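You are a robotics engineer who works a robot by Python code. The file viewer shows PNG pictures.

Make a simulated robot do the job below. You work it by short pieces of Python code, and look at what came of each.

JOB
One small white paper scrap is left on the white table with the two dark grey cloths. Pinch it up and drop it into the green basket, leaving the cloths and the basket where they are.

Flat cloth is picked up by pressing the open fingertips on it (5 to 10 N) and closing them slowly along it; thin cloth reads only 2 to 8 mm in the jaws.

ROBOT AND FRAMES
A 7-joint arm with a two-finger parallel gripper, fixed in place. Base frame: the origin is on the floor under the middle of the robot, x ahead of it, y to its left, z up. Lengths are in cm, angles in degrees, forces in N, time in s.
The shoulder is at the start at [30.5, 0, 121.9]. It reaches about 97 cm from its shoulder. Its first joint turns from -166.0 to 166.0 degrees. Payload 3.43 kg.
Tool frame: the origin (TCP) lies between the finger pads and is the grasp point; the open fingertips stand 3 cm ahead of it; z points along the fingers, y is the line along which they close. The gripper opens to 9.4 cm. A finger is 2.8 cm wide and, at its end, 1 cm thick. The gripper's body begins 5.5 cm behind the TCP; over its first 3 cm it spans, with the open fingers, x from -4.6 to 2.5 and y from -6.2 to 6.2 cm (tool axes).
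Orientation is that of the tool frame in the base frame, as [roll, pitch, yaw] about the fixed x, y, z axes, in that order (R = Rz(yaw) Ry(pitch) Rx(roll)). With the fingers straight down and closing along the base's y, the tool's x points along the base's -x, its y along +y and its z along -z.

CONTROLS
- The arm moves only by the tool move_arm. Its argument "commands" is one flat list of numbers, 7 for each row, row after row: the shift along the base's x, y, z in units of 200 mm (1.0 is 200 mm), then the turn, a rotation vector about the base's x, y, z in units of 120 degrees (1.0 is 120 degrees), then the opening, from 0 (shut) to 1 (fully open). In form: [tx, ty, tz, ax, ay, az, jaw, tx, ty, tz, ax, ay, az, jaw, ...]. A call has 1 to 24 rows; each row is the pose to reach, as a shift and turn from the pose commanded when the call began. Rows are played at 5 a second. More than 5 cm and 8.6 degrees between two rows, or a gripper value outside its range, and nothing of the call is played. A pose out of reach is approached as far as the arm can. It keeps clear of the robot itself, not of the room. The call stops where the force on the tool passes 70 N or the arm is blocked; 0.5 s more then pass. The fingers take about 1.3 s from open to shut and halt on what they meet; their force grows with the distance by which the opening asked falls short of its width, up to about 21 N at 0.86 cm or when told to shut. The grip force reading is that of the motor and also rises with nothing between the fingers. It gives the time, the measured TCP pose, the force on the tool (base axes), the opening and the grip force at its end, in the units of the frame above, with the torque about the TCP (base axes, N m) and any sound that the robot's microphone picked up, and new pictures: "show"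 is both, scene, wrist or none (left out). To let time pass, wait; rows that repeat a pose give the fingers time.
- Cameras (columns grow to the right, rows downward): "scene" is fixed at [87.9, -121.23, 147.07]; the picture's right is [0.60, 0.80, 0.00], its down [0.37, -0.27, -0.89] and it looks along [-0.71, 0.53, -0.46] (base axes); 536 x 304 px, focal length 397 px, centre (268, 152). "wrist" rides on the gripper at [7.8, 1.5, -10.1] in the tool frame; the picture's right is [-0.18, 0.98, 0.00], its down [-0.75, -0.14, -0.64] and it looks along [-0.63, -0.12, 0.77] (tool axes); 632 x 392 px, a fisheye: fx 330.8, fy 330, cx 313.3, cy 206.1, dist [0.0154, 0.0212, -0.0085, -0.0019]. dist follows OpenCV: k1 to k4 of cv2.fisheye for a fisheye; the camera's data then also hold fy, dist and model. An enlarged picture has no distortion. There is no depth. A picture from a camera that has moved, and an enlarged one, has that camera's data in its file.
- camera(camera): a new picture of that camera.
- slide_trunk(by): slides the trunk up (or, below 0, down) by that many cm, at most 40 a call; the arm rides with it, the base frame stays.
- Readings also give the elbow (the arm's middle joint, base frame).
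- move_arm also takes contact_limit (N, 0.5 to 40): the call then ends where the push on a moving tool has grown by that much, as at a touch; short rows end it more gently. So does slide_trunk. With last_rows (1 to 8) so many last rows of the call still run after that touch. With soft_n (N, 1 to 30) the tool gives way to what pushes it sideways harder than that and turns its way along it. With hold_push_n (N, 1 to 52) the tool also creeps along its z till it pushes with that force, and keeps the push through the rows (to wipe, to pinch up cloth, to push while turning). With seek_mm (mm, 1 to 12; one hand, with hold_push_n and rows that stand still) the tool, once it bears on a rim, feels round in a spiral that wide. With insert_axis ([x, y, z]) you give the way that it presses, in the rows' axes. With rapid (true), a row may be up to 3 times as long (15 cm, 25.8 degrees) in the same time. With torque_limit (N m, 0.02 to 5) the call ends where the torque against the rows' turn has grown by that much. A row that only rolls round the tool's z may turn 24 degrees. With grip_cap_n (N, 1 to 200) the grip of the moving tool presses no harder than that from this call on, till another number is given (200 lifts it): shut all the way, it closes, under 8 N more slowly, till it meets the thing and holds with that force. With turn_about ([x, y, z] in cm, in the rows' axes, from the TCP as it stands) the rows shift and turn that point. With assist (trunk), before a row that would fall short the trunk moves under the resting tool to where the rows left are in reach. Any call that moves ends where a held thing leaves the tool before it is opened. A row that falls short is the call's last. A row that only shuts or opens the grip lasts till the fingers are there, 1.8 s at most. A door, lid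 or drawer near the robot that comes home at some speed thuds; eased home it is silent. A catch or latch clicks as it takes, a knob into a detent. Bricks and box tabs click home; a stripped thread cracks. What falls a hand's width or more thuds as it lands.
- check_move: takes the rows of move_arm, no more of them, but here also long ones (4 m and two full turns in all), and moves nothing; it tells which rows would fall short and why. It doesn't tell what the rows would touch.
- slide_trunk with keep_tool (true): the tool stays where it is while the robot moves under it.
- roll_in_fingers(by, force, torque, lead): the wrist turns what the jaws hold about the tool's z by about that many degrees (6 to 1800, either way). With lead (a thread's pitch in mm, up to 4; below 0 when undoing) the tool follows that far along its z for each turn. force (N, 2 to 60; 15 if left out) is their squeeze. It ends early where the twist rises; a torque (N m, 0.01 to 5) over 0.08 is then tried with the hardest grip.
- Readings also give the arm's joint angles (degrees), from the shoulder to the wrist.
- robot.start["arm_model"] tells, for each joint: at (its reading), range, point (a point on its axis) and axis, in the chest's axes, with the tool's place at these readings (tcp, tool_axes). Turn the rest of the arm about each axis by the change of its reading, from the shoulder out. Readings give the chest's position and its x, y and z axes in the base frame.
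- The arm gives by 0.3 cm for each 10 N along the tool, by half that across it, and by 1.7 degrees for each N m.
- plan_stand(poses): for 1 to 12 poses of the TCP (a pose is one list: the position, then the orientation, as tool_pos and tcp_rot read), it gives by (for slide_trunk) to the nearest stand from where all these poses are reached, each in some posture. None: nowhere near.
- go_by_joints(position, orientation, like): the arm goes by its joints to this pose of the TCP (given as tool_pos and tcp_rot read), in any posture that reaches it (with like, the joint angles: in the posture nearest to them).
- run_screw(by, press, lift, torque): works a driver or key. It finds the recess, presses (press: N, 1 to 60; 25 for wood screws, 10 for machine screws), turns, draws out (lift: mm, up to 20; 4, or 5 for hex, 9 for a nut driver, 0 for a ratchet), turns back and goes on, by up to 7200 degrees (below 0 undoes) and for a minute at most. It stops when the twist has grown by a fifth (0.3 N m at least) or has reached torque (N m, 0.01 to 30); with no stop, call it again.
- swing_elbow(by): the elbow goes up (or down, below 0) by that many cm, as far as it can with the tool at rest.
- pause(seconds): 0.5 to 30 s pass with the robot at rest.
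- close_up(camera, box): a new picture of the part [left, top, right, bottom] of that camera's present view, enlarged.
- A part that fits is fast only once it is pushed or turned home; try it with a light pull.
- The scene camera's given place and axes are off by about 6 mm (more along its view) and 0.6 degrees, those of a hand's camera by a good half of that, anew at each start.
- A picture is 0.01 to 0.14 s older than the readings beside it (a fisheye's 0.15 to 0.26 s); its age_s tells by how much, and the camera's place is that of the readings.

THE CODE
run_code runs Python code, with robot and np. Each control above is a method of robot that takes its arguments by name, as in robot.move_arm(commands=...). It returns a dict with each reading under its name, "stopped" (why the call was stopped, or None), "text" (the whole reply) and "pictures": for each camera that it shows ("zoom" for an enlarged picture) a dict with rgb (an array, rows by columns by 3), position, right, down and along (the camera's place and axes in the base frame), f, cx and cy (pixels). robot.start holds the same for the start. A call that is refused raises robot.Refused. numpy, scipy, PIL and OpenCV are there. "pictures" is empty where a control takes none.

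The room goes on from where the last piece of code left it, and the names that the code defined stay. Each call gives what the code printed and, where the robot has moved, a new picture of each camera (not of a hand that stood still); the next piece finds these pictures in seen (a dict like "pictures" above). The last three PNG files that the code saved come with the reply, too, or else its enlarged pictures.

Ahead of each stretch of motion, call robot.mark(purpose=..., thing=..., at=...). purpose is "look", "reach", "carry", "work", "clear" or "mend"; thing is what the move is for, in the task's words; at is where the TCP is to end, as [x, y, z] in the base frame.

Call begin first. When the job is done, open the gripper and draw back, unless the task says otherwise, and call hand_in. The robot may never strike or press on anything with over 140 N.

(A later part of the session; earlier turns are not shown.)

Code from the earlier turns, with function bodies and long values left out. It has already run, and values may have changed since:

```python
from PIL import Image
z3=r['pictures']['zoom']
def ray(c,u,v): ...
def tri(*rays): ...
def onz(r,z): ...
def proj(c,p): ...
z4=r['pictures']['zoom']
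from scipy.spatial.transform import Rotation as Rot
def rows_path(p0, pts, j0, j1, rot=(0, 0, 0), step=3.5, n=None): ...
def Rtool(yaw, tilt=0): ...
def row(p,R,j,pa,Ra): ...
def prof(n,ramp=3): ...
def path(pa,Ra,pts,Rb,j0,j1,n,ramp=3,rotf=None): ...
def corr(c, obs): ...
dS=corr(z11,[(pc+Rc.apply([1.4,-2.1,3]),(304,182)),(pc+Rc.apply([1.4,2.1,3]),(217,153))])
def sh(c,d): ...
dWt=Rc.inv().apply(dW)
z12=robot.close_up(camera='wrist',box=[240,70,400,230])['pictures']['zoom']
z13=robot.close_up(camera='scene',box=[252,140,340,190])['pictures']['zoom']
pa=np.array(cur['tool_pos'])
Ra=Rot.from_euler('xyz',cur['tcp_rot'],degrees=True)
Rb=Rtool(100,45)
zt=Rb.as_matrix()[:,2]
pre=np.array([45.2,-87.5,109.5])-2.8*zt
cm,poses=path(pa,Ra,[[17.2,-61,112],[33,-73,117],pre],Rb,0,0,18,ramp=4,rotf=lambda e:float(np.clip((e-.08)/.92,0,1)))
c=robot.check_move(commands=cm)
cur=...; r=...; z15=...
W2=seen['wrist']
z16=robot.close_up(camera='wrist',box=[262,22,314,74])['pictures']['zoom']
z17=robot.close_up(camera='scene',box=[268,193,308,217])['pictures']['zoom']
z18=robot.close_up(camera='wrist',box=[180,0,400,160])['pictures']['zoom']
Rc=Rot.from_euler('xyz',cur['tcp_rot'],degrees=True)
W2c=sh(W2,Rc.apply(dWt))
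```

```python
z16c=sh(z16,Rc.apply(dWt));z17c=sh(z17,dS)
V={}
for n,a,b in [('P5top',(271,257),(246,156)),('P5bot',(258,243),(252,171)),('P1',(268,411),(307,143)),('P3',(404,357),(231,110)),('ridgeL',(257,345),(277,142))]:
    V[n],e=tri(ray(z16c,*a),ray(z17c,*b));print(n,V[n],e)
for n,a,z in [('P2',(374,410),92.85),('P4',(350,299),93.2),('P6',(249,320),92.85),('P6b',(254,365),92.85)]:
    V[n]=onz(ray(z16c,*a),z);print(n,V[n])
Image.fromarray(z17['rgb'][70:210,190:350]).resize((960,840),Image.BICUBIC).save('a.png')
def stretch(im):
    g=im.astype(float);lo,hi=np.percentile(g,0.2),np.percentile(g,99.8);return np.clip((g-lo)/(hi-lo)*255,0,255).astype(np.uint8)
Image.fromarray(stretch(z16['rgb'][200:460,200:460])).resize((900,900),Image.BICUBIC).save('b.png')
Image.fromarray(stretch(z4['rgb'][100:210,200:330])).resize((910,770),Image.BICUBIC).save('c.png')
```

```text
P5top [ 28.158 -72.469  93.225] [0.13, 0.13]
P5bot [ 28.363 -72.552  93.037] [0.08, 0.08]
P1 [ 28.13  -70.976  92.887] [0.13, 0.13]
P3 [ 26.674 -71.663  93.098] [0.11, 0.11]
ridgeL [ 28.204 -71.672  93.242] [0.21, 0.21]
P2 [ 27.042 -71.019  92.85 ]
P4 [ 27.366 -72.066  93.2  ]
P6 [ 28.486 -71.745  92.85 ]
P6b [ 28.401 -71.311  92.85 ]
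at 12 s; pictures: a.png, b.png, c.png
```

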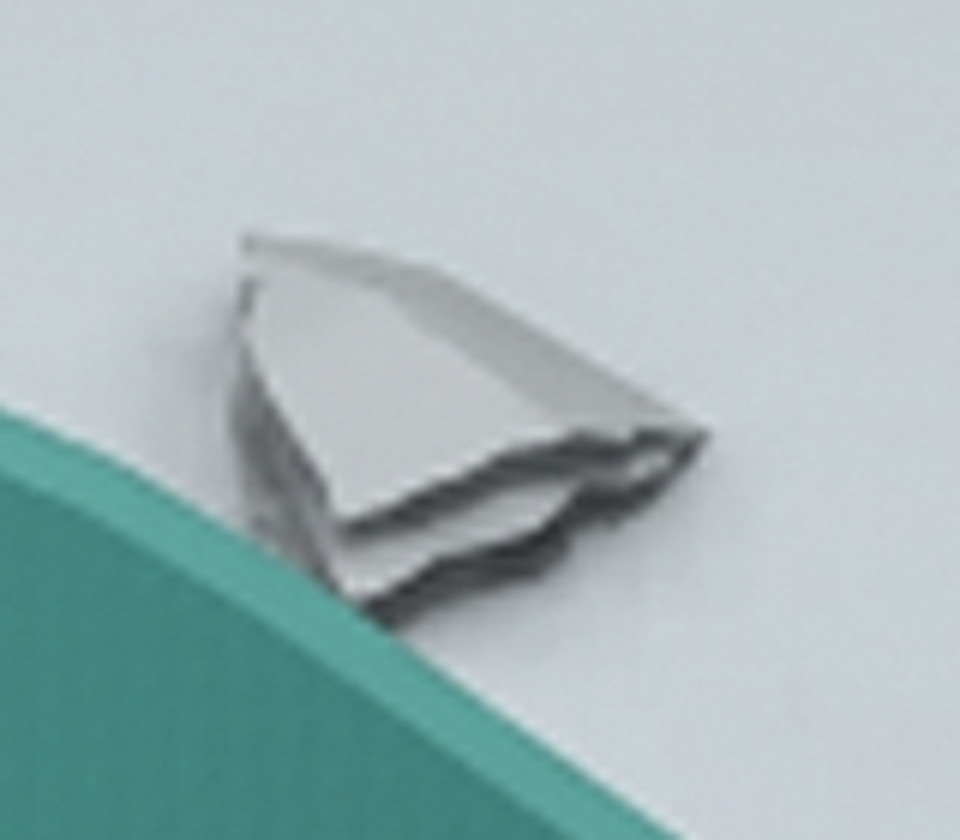

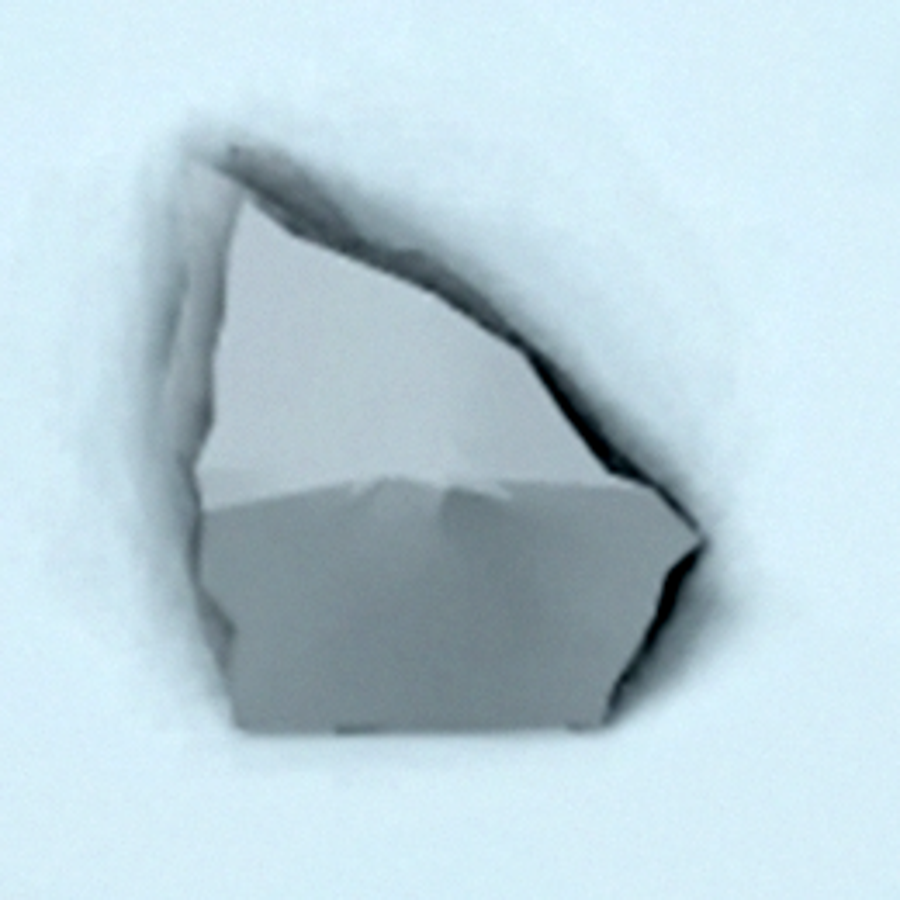

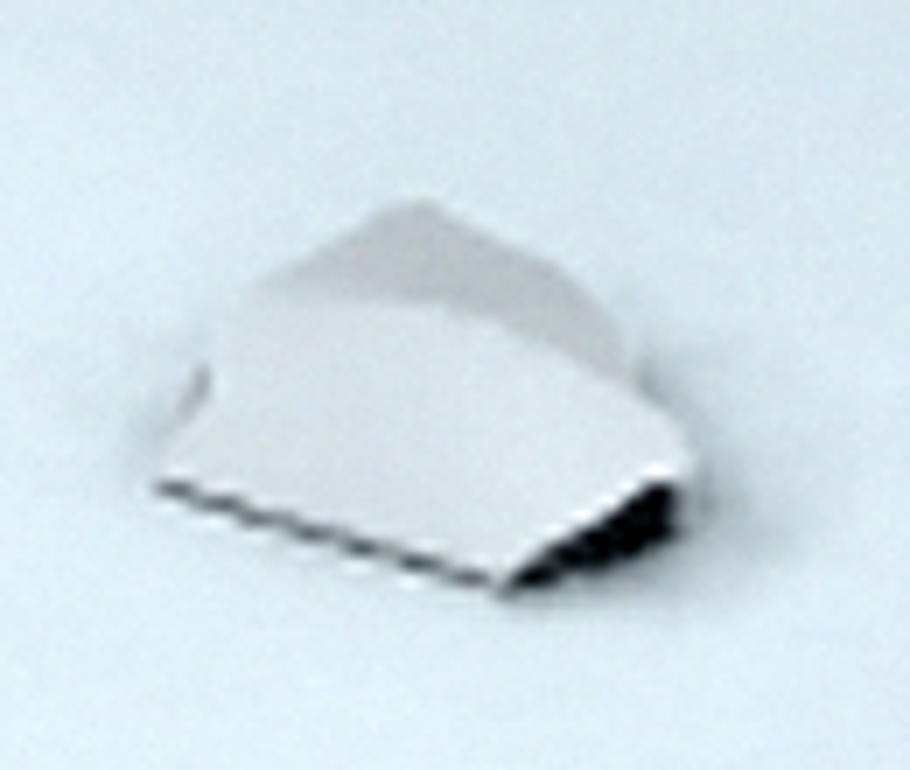

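```python
pa=np.array(cur['tool_pos']);Ra=Rot.from_euler('xyz',cur['tcp_rot'],degrees=True)
Rb=Rtool(94,0)
hov=np.array([27.56,-71.75,97.6])
cm,poses=path(pa,Ra,[[27.4,-71.5,105],hov],Rb,0.15,0.36,8,ramp=3)
c=robot.check_move(commands=cm+row([27.56,-71.75,95.4],Rb,.36,pa,Ra));print(c['text'])
if 'every row' in c['text']:
    robot.mark(purpose='mend',thing='white paper scrap',at=[27.56,-71.75,97.6])
    r=robot.move_arm(commands=cm,show='both');print(r['text']);cur=r
    z19=robot.close_up(camera='wrist',box=[250,70,390,210])['pictures']['zoom']
    Image.fromarray(z19['rgb']).save('a.png')
    z20=robot.close_up(camera='scene',box=[245,170,333,220])['pictures']['zoom']
    Image.fromarray(z20['rgb']).save('b.png')
```

```text
rows 8 max step 2.68 3.58
every row is in reach
t: 14.1
tool_pos: [27.38, -71.78, 97.59]
tcp_rot: [-179.8, -0.1, -86.2]
ft_force: [0.0, 0.0, 0.4]
torque: [0.02, 0.02, 0.03]
width: 3.4
finger_force: 0.1
joint angles: [68.5, 89.7, 95.9, 51.7, 86.8, 85.4, -33.9]
elbow: [41.72, -38.68, 120.83]
joints allow a turn about the tool's z of: [200.0, -140.0]
trunk travel left (down, up): [-33.1, 15.9]
chest position: [30.61, -0.09, 121.47]
chest axes: [[1.0, 0.0, -0.0011], [0.0, 1.0, 0.0012], [0.0011, -0.0012, 1.0]]
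at 14 s; pictures: scene, wrist, a.png, b.png
```

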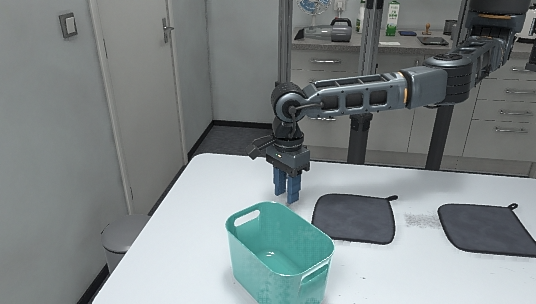

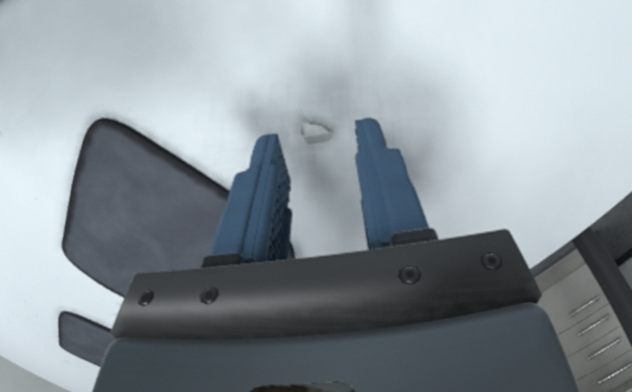

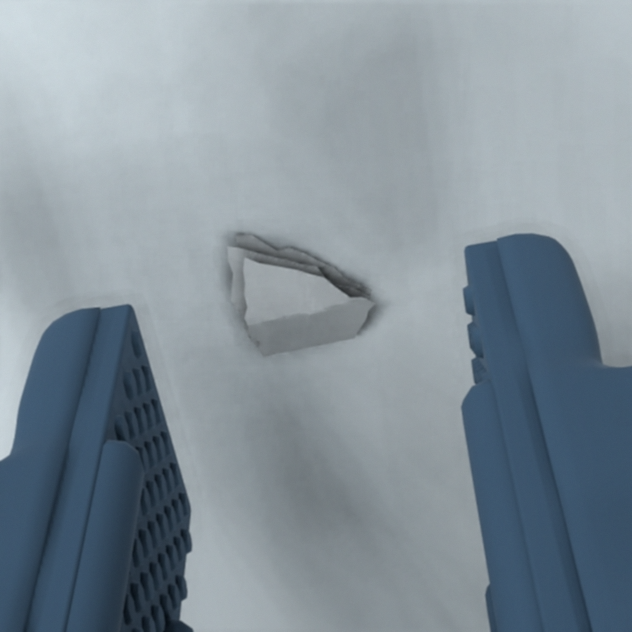

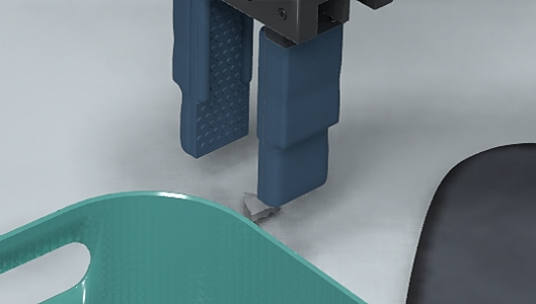

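```python
pc=np.array(cur['tool_pos']);Rc=Rot.from_euler('xyz',cur['tcp_rot'],degrees=True)
z19c=sh(z19,Rc.apply(dWt))
for t in ([1.4,-1.7,3],[1.4,1.7,3]): print(proj(z19c,pc+Rc.apply(t)))
for n,a,b in [('P5top',(244,258),(271,257)),('P5mid',(228,247),(258,243)),('P1',(264,355),(268,411)),('P2',(355,336),(374,410)),('P3',(375,304),(404,357)),('ridgeL',(245,321),(257,345))]:
    p,e=tri(ray(z19c,*a),ray(z16c,*b));print(n,p,e,Rc.inv().apply(p-pc))
for n,a,z in [('P5mid',(228,247),93.02),('P6',(231,300),93.02),('P1',(264,355),92.85),('P2',(355,336),92.85),('P3',(375,304),93.08),('P5bot',(236,232),92.85)]:
    q=onz(ray(z19c,*a),z);print(n,q,Rc.inv().apply(q-pc))
```

```text
[120.806 298.325]
[448.738 241.392]
P5top [ 28.178 -72.398  92.592] [0.14, 0.14] [ 0.661 -0.738  5.002]
P5mid [ 28.347 -72.518  92.505] [0.14, 0.14] [ 0.791 -0.898  5.09 ]
P1 [ 28.15  -70.874  92.185] [0.15, 0.15] [-0.863 -0.81   5.407]
P2 [ 26.966 -71.031  92.234] [0.13, 0.13] [-0.784  0.382  5.353]
P3 [ 26.672 -71.601  92.542] [0.11, 0.11] [-0.234  0.712  5.045]
ridgeL [ 28.29  -71.523  92.468] [0.14, 0.14] [-0.205 -0.907  5.125]
P5mid [ 28.158 -72.772  93.02 ] [ 1.033 -0.695  4.574]
P6 [ 28.218 -72.118  93.02 ] [ 0.385 -0.798  4.573]
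P1 [ 27.945 -71.265  92.85 ] [-0.485 -0.582  4.741]
P2 [ 26.833 -71.392  92.85 ] [-0.432  0.537  4.737]
P3 [ 26.565 -71.903  93.08 ] [0.061 0.837 4.507]
P5bot [ 28.059 -72.862  92.85 ] [ 1.117 -0.589  4.744]
at 14 s; pictures: none, as the robot has not moved
```

```python
dz=[.4,.8,1.15,1.4,1.6,1.75,1.9,2.05,2.2,2.35,2.5,2.65,2.8]
cm=[]
for i,d in enumerate(dz):
    e=min(1,(i+1)/3)
    cm+=[0,float(-0.15*e/20),-d/20,0,0,0,0.36-0.06*e]
robot.mark(purpose='mend',thing='white paper scrap',at=[27.4,-71.9,95.7])
r=robot.move_arm(commands=cm,contact_limit=4);print(r['text']);cur=r
if r['stopped'] and r['ft_force'][2]<2.5:
    r=robot.move_arm(commands=[0,0,0,0,0,0,0.30]*4,hold_push_n=3.5);print(r['text']);cur=r
z19=robot.close_up(camera='wrist',box=[250,70,390,210])['pictures']['zoom']
Image.fromarray(z19['rgb']).save('a.png')
z20=robot.close_up(camera='scene',box=[245,170,333,220])['pictures']['zoom']
Image.fromarray(z20['rgb']).save('b.png')
```

```text
t: 16.3
tool_pos: [27.42, -71.82, 95.81]
tcp_rot: [-179.9, 0.0, -86.2]
ft_force: [0.0, 0.1, -0.3]
torque: [0.01, 0.03, -0.01]
width: 3.24
finger_force: 0.1
joint angles: [68.9, 88.4, 96.4, 50.8, 87.3, 84.1, -33.5]
elbow: [41.25, -38.94, 119.95]
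joints allow a turn about the tool's z of: [200.0, -140.0]
trunk travel left (down, up): [-33.1, 15.9]
chest position: [30.6, -0.08, 121.47]
chest axes: [[1.0, 0.0, -0.0011], [0.0, 1.0, 0.0012], [0.0011, -0.0012, 1.0]]
stopped in row 9: the force on the tool changed by as much as was asked; the commanded pose now lies on the row's line, as far along as the tool got
t: 17.6
tool_pos: [27.43, -71.8, 95.8]
tcp_rot: [180.0, -0.1, -86.1]
ft_force: [1.1, 0.1, 3.8]
mean force: [1.23, 0.59, 3.76]
torque: [0.0, -0.01, 0.0]
width: 2.82
finger_force: 0.1
joint angles: [68.7, 88.3, 96.4, 50.9, 87.3, 84.0, -33.5]
elbow: [41.59, -38.79, 120.0]
joints allow a turn about the tool's z of: [200.0, -140.0]
trunk travel left (down, up): [-33.1, 15.9]
chest position: [30.61, -0.06, 121.48]
chest axes: [[1.0, 0.0, -0.0011], [0.0, 1.0, 0.001], [0.0011, -0.001, 1.0]]
at 18 s; pictures: scene, wrist, a.png, b.png
```

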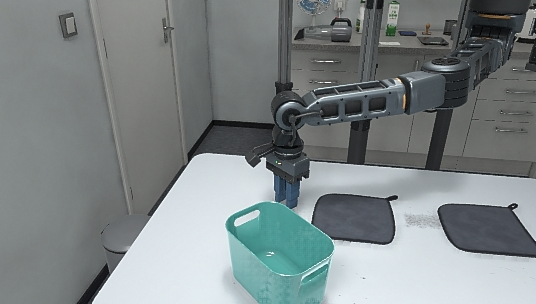

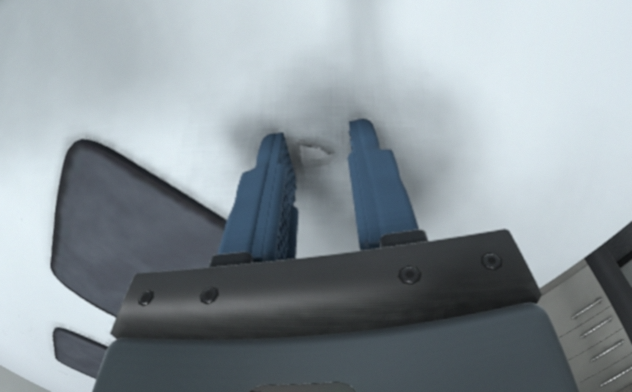

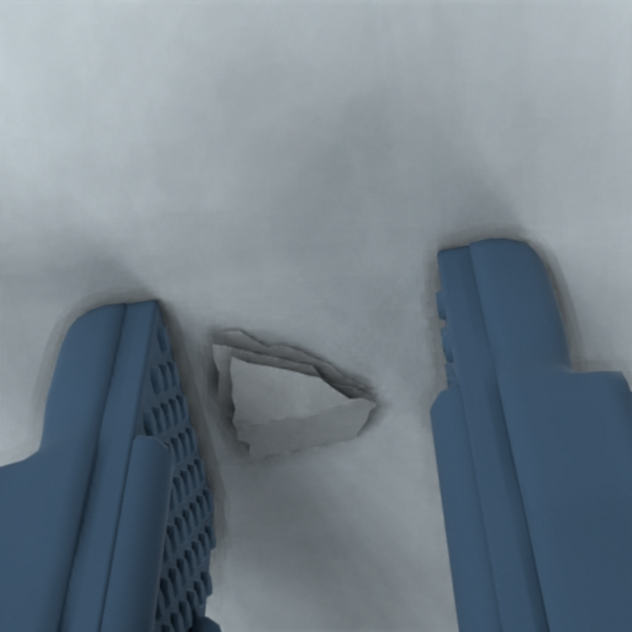

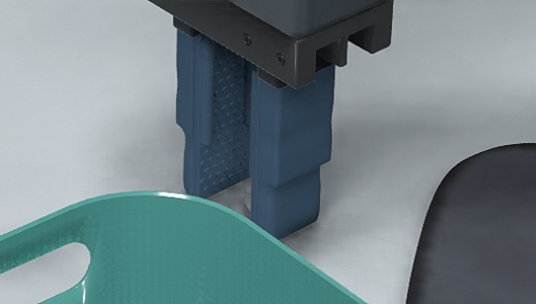

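```python
robot.mark(purpose='mend',thing='white paper scrap',at=[27.4,-71.8,95.8])
r=robot.move_arm(commands=[0,0,0,0,0,0,0],grip_cap_n=3.5,hold_push_n=3);print(r['text']);cur=r
z21=robot.close_up(camera='wrist',box=[270,100,370,200])['pictures']['zoom']
Image.fromarray(z21['rgb']).save('a.png')
```

```text
t: 18.8
tool_pos: [27.47, -71.85, 95.87]
tcp_rot: [-179.7, -0.1, -86.1]
ft_force: [0.7, -0.3, 3.4]
torque: [0.0, 0.04, -0.02]
width: 1.6
finger_force: 4.7
joint angles: [68.8, 88.4, 96.5, 51.2, 87.6, 83.9, -33.8]
elbow: [41.16, -39.0, 120.22]
joints allow a turn about the tool's z of: [200.0, -140.0]
trunk travel left (down, up): [-33.1, 15.9]
chest position: [30.61, -0.07, 121.48]
chest axes: [[1.0, 0.0, -0.0011], [0.0, 1.0, 0.0011], [0.0011, -0.0011, 1.0]]
at 19 s; pictures: scene, wrist, a.png
```

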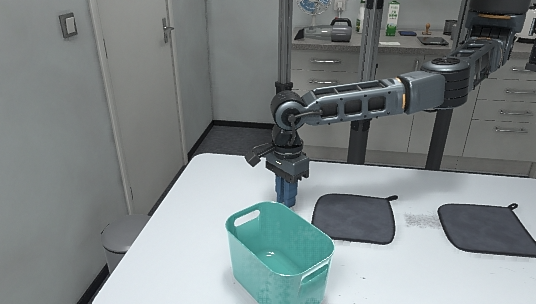

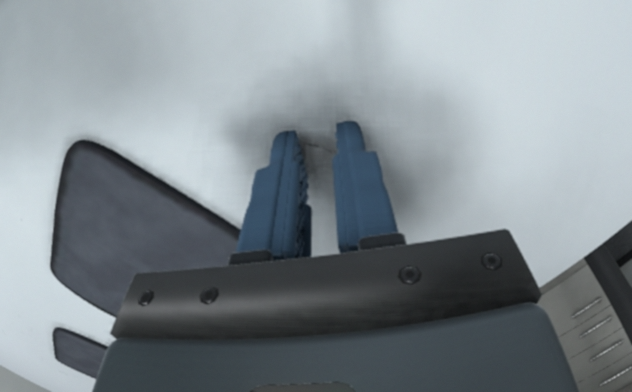

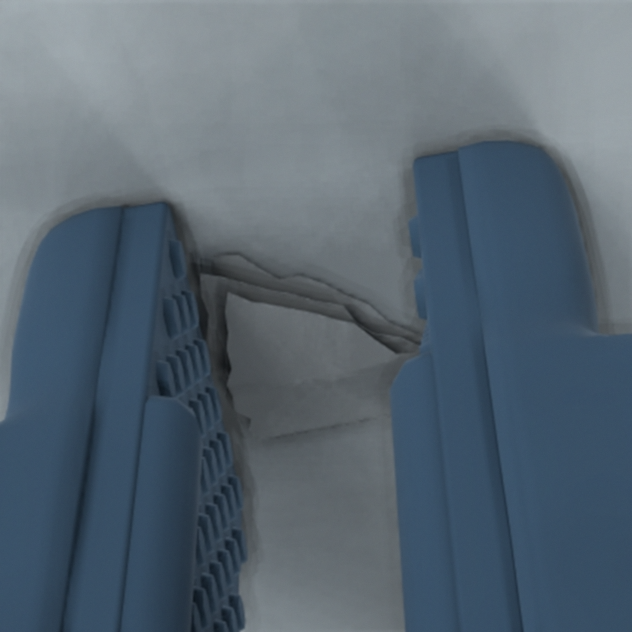

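```python
robot.mark(purpose='carry',thing='white paper scrap',at=[27.5,-71.85,98.2])
cm=[]
for d in (.2,.7,1.4,2.1,2.5): cm+=[0,0,d/20,0,0,0,0]
r=robot.move_arm(commands=cm);print(r['text']);cur=r
z22=robot.close_up(camera='wrist',box=[270,100,370,200])['pictures']['zoom']
Image.fromarray(z22['rgb']).save('a.png')
z23=robot.close_up(camera='scene',box=[245,170,333,220])['pictures']['zoom']
Image.fromarray(z23['rgb']).save('b.png')
```

```text
t: 20.1
tool_pos: [27.35, -71.83, 98.23]
tcp_rot: [-179.7, -0.1, -86.1]
ft_force: [-0.5, 0.5, -1.1]
torque: [-0.01, -0.01, -0.05]
width: 1.6
finger_force: 4.7
joint angles: [68.5, 90.3, 95.8, 51.9, 86.6, 85.6, -34.1]
elbow: [41.67, -38.92, 121.36]
joints allow a turn about the tool's z of: [200.0, -140.0]
trunk travel left (down, up): [-33.1, 15.9]
chest position: [30.6, -0.08, 121.47]
chest axes: [[1.0, 0.0, -0.0011], [0.0, 1.0, 0.0012], [0.0011, -0.0012, 1.0]]
at 20 s; pictures: scene, wrist, a.png, b.png
```

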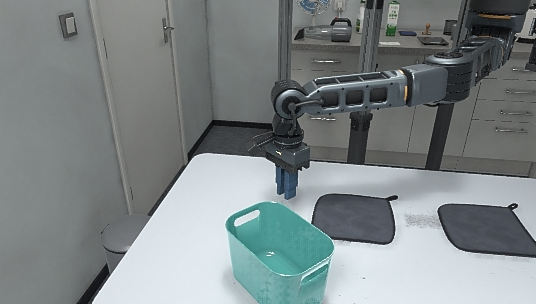

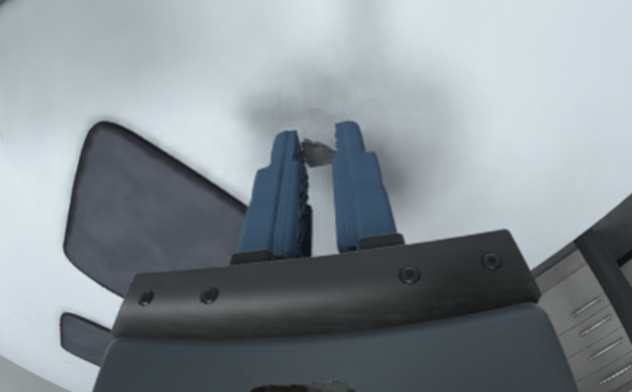

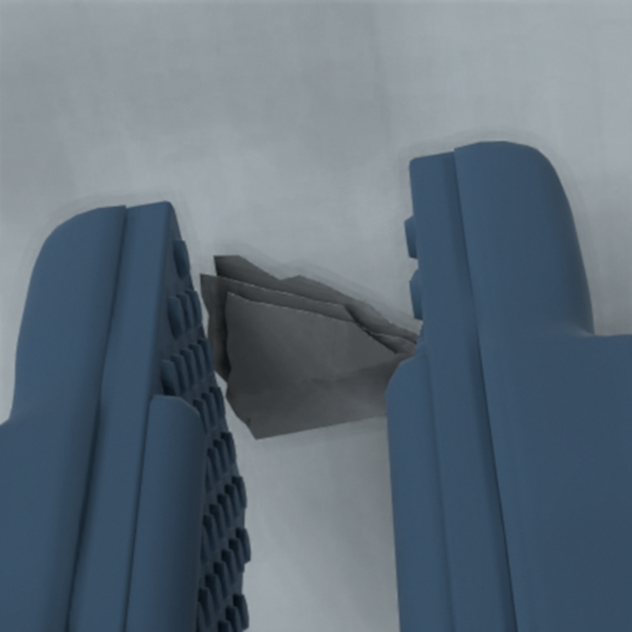

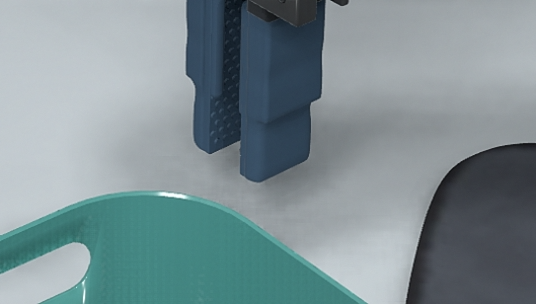

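```python
pa=np.array(cur['tool_pos']);Ra=Rot.from_euler('xyz',cur['tcp_rot'],degrees=True)
Rb=Rtool(98,44);zt=Rb.as_matrix()[:,2]
end=np.array([45.7,-88.4,104.8])-3*zt;print(end)
cm,poses=path(pa,Ra,[[27.5,-72,113],[42,-82.5,119],end],Rb,0,0,18,ramp=4,rotf=lambda e:float(np.clip(e/.9,0,1)))
# clearance of fingers and body from the basket's wall (rim taken 1 cm higher than measured)
G=np.array([[x,y,z] for x in(-1.4,1.4) for y in(-2,2) for z in np.linspace(-5.5,3,9)]+[[x,y,z] for x in np.linspace(-4.6,2.5,6) for y in np.linspace(-6.2,6.2,9) for z in(-5.5,-8.5)])
th=np.linspace(0,2*np.pi,200);wall=np.c_[45.9+9.4*np.sign(np.cos(th))*abs(np.cos(th))**.4,-89+6.3*np.sign(np.sin(th))*abs(np.sin(th))**.4]
def clear(q,R):
    P=q+R.apply(G);d=np.linalg.norm(P[:,None,:2]-wall[None],axis=2).min(1)
    return np.hypot(d,np.maximum(0,P[:,2]-105.3)).min()
cl=[clear(q,R) for q,R in poses];print(np.round(cl,1))
c=robot.check_move(commands=cm);print(c['text'])
if 'every row' in c['text'] and min(cl)>1.8:
    robot.mark(purpose='carry',thing='white paper scrap',at=[float(x) for x in end])
    r=robot.move_arm(commands=cm,show='both');print(r['text']);cur=r
    z24=robot.close_up(camera='wrist',box=[240,70,400,230])['pictures']['zoom']
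    Image.fromarray(z24['rgb']).save('a.png')
    z25=robot.close_up(camera='scene',box=[170,140,400,304])['pictures']['zoom']
    Image.fromarray(z25['rgb']).save('b.png')
```

```text
[ 45.41  -86.336 106.958]
rows 18 max step 2.41 3.4
[10.4 10.5 10.7 11.1 11.1  9.7  8.3  7.1  6.4  6.2  5.5  4.8  4.1  3.6
  3.6  3.   2.6  2.4]
every row is in reach
t: 24.0
tool_pos: [45.41, -86.34, 107.04]
tcp_rot: [179.8, -43.6, -81.8]
ft_force: [-0.5, -0.2, 0.2]
torque: [0.02, 0.01, -0.02]
width: 1.6
finger_force: 4.6
joint angles: [59.2, 91.8, 93.8, 44.3, 105.7, 48.7, -29.2]
elbow: [47.85, -36.36, 122.53]
joints allow a turn about the tool's z of: [200.0, -150.0]
trunk travel left (down, up): [-33.1, 15.9]
chest position: [30.63, -0.09, 121.47]
chest axes: [[1.0, 0.0001, -0.0013], [-0.0001, 1.0, 0.0012], [0.0013, -0.0012, 1.0]]
at 24 s; pictures: scene, wrist, a.png, b.png
```

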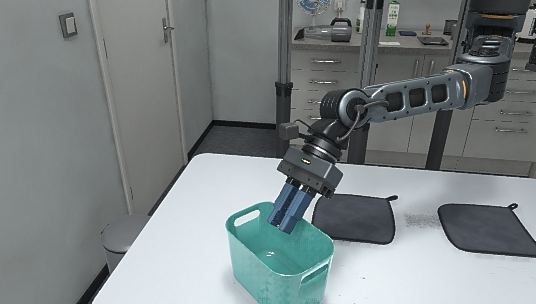

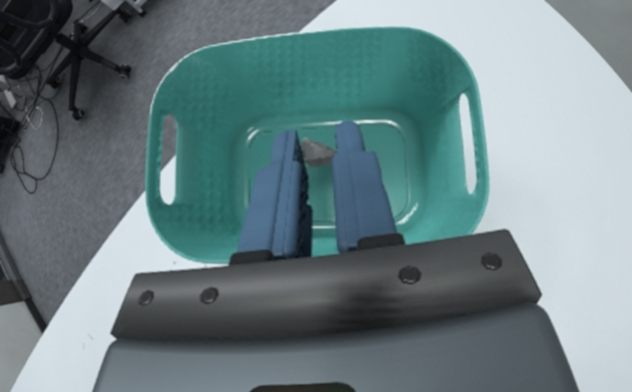

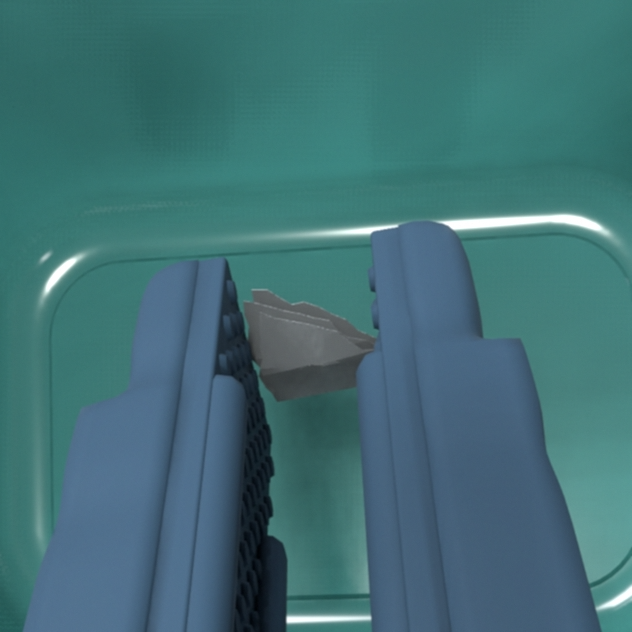

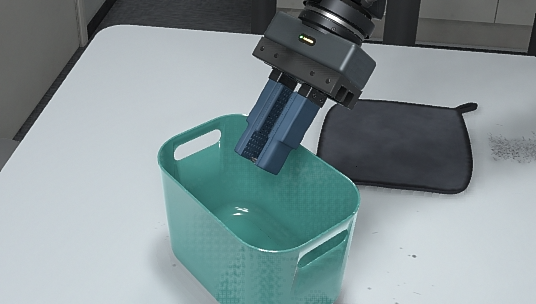

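```python
robot.mark(purpose='clear',thing='white paper scrap',at=[45.4,-86.3,107.0])
r=robot.move_arm(commands=[0,0,0,0,0,0,0.6],show='both');print(r['text']);cur=r
z26=robot.close_up(camera='wrist',box=[220,80,440,260])['pictures']['zoom']
Image.fromarray(z26['rgb']).save('a.png')
```

```text
t: 25.2
tool_pos: [45.52, -86.61, 107.0]
tcp_rot: [179.7, -43.7, -81.6]
ft_force: [-0.6, -0.5, 0.3]
mean force: [0.21, -0.07, -0.06]
torque: [-0.01, -0.01, 0.01]
width: 5.58
finger_force: 0.1
joint angles: [59.1, 91.8, 93.7, 44.3, 105.6, 48.7, -29.1]
elbow: [47.85, -36.36, 122.53]
joints allow a turn about the tool's z of: [200.0, -150.0]
trunk travel left (down, up): [-33.1, 15.9]
chest position: [30.62, -0.08, 121.47]
chest axes: [[1.0, 0.0, -0.0013], [0.0, 1.0, 0.0012], [0.0013, -0.0012, 1.0]]
heard: thud
at 25 s; pictures: scene, wrist, a.png
```

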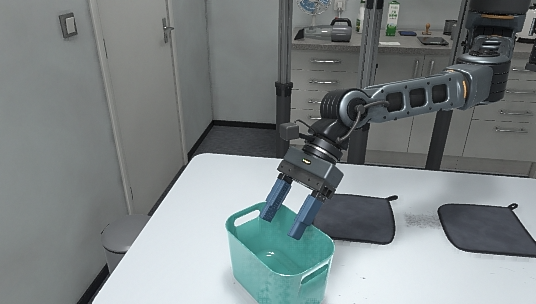

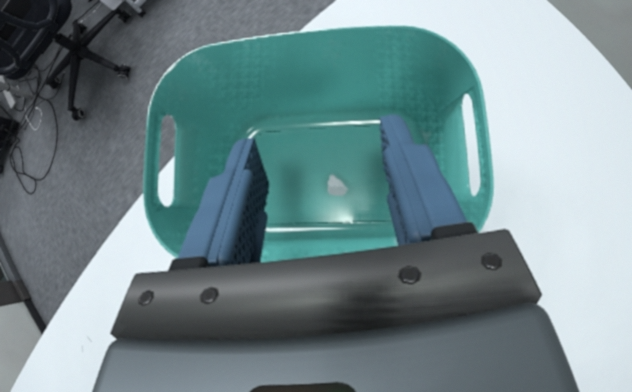

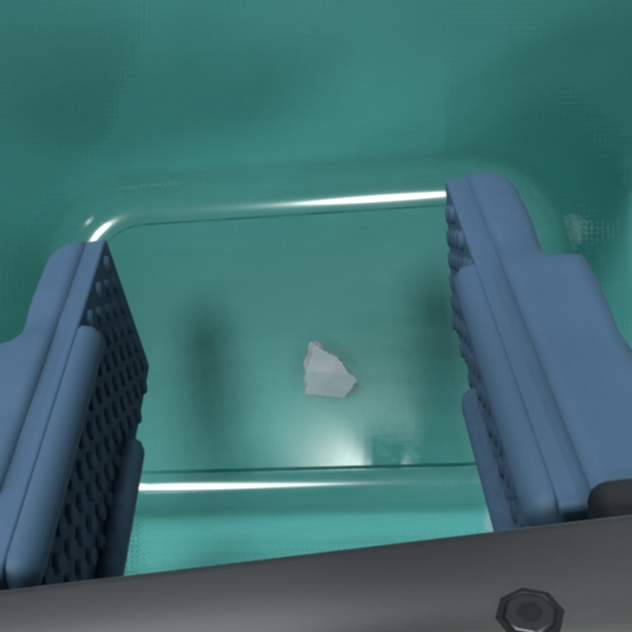

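```python
pa=np.array(cur['tool_pos']);Ra=Rot.from_euler('xyz',cur['tcp_rot'],degrees=True)
end=np.array([43.5,-74.5,121.0])
cm,poses=path(pa,Ra,[end],Ra,0.6,1.0,8,ramp=3)
c=robot.check_move(commands=cm);print(c['text'])
if 'every row' in c['text']:
    robot.mark(purpose='clear',thing='green basket',at=[float(x) for x in end])
    r=robot.move_arm(commands=cm,show='both');print(r['text']);cur=r
    z27=robot.close_up(camera='scene',box=[200,130,536,304])['pictures']['zoom']
    Image.fromarray(np.vstack([z3['rgb'],z27['rgb']])).save('a.png')
    z28=robot.close_up(camera='wrist',box=[200,0,440,180])['pictures']['zoom']
    Image.fromarray(z28['rgb']).save('b.png')
```

```text
rows 8 max step 3.45 0
every row is in reach
t: 27.2
tool_pos: [43.6, -74.12, 121.0]
tcp_rot: [179.9, -44.1, -81.9]
ft_force: [-0.2, -1.3, -0.4]
torque: [-0.01, -0.01, -0.01]
width: 9.24
finger_force: 0.1
joint angles: [40.2, 106.0, 88.9, 81.9, 105.6, 60.9, -48.2]
elbow: [57.64, -28.26, 132.75]
joints allow a turn about the tool's z of: [220.0, -160.0]
trunk travel left (down, up): [-33.1, 15.9]
chest position: [30.63, -0.05, 121.47]
chest axes: [[1.0, 0.0, -0.0013], [0.0, 1.0, 0.0009], [0.0013, -0.0009, 1.0]]
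at 27 s; pictures: scene, wrist, a.png, b.png
```

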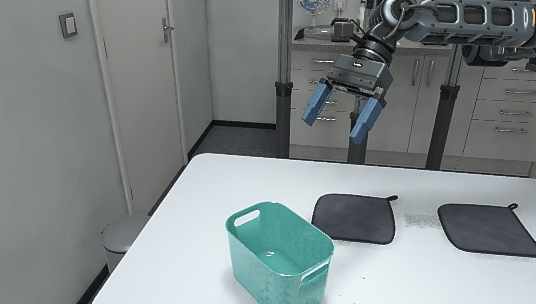

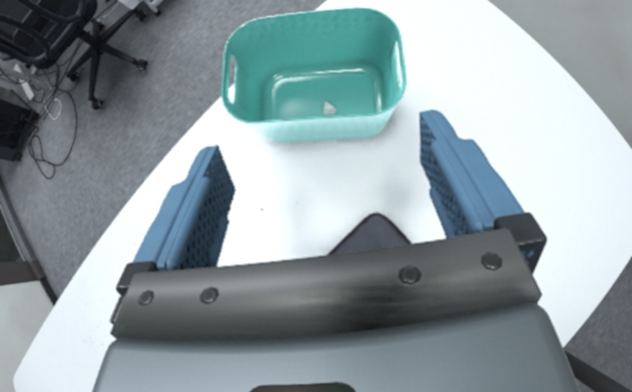

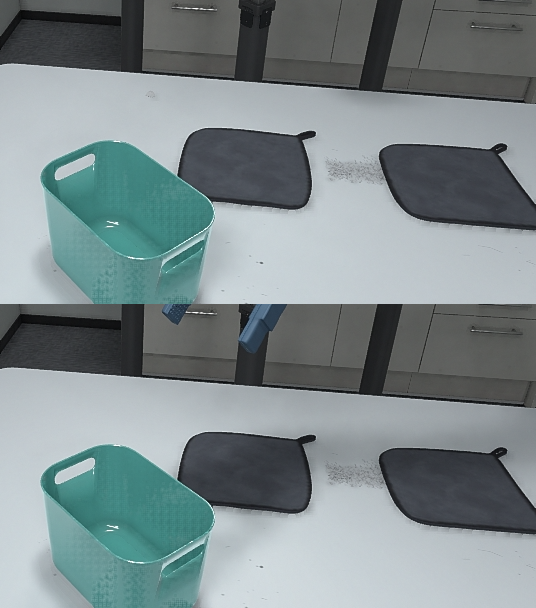

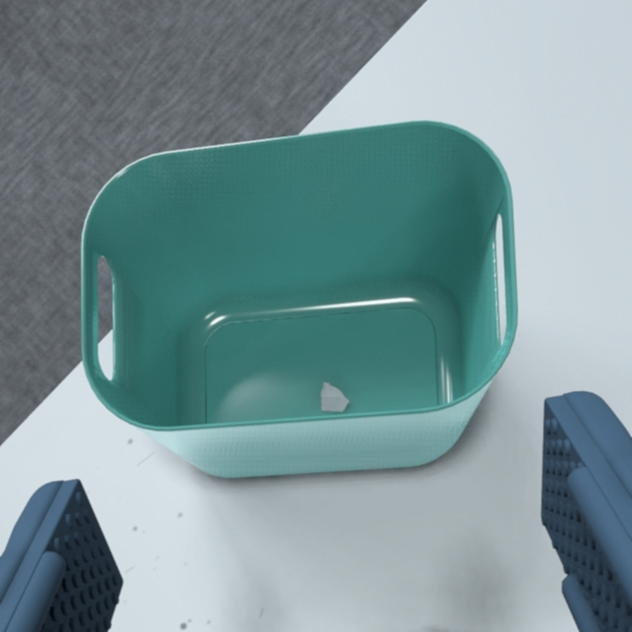

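Request:
hand_in()

```text
Handed in.
```

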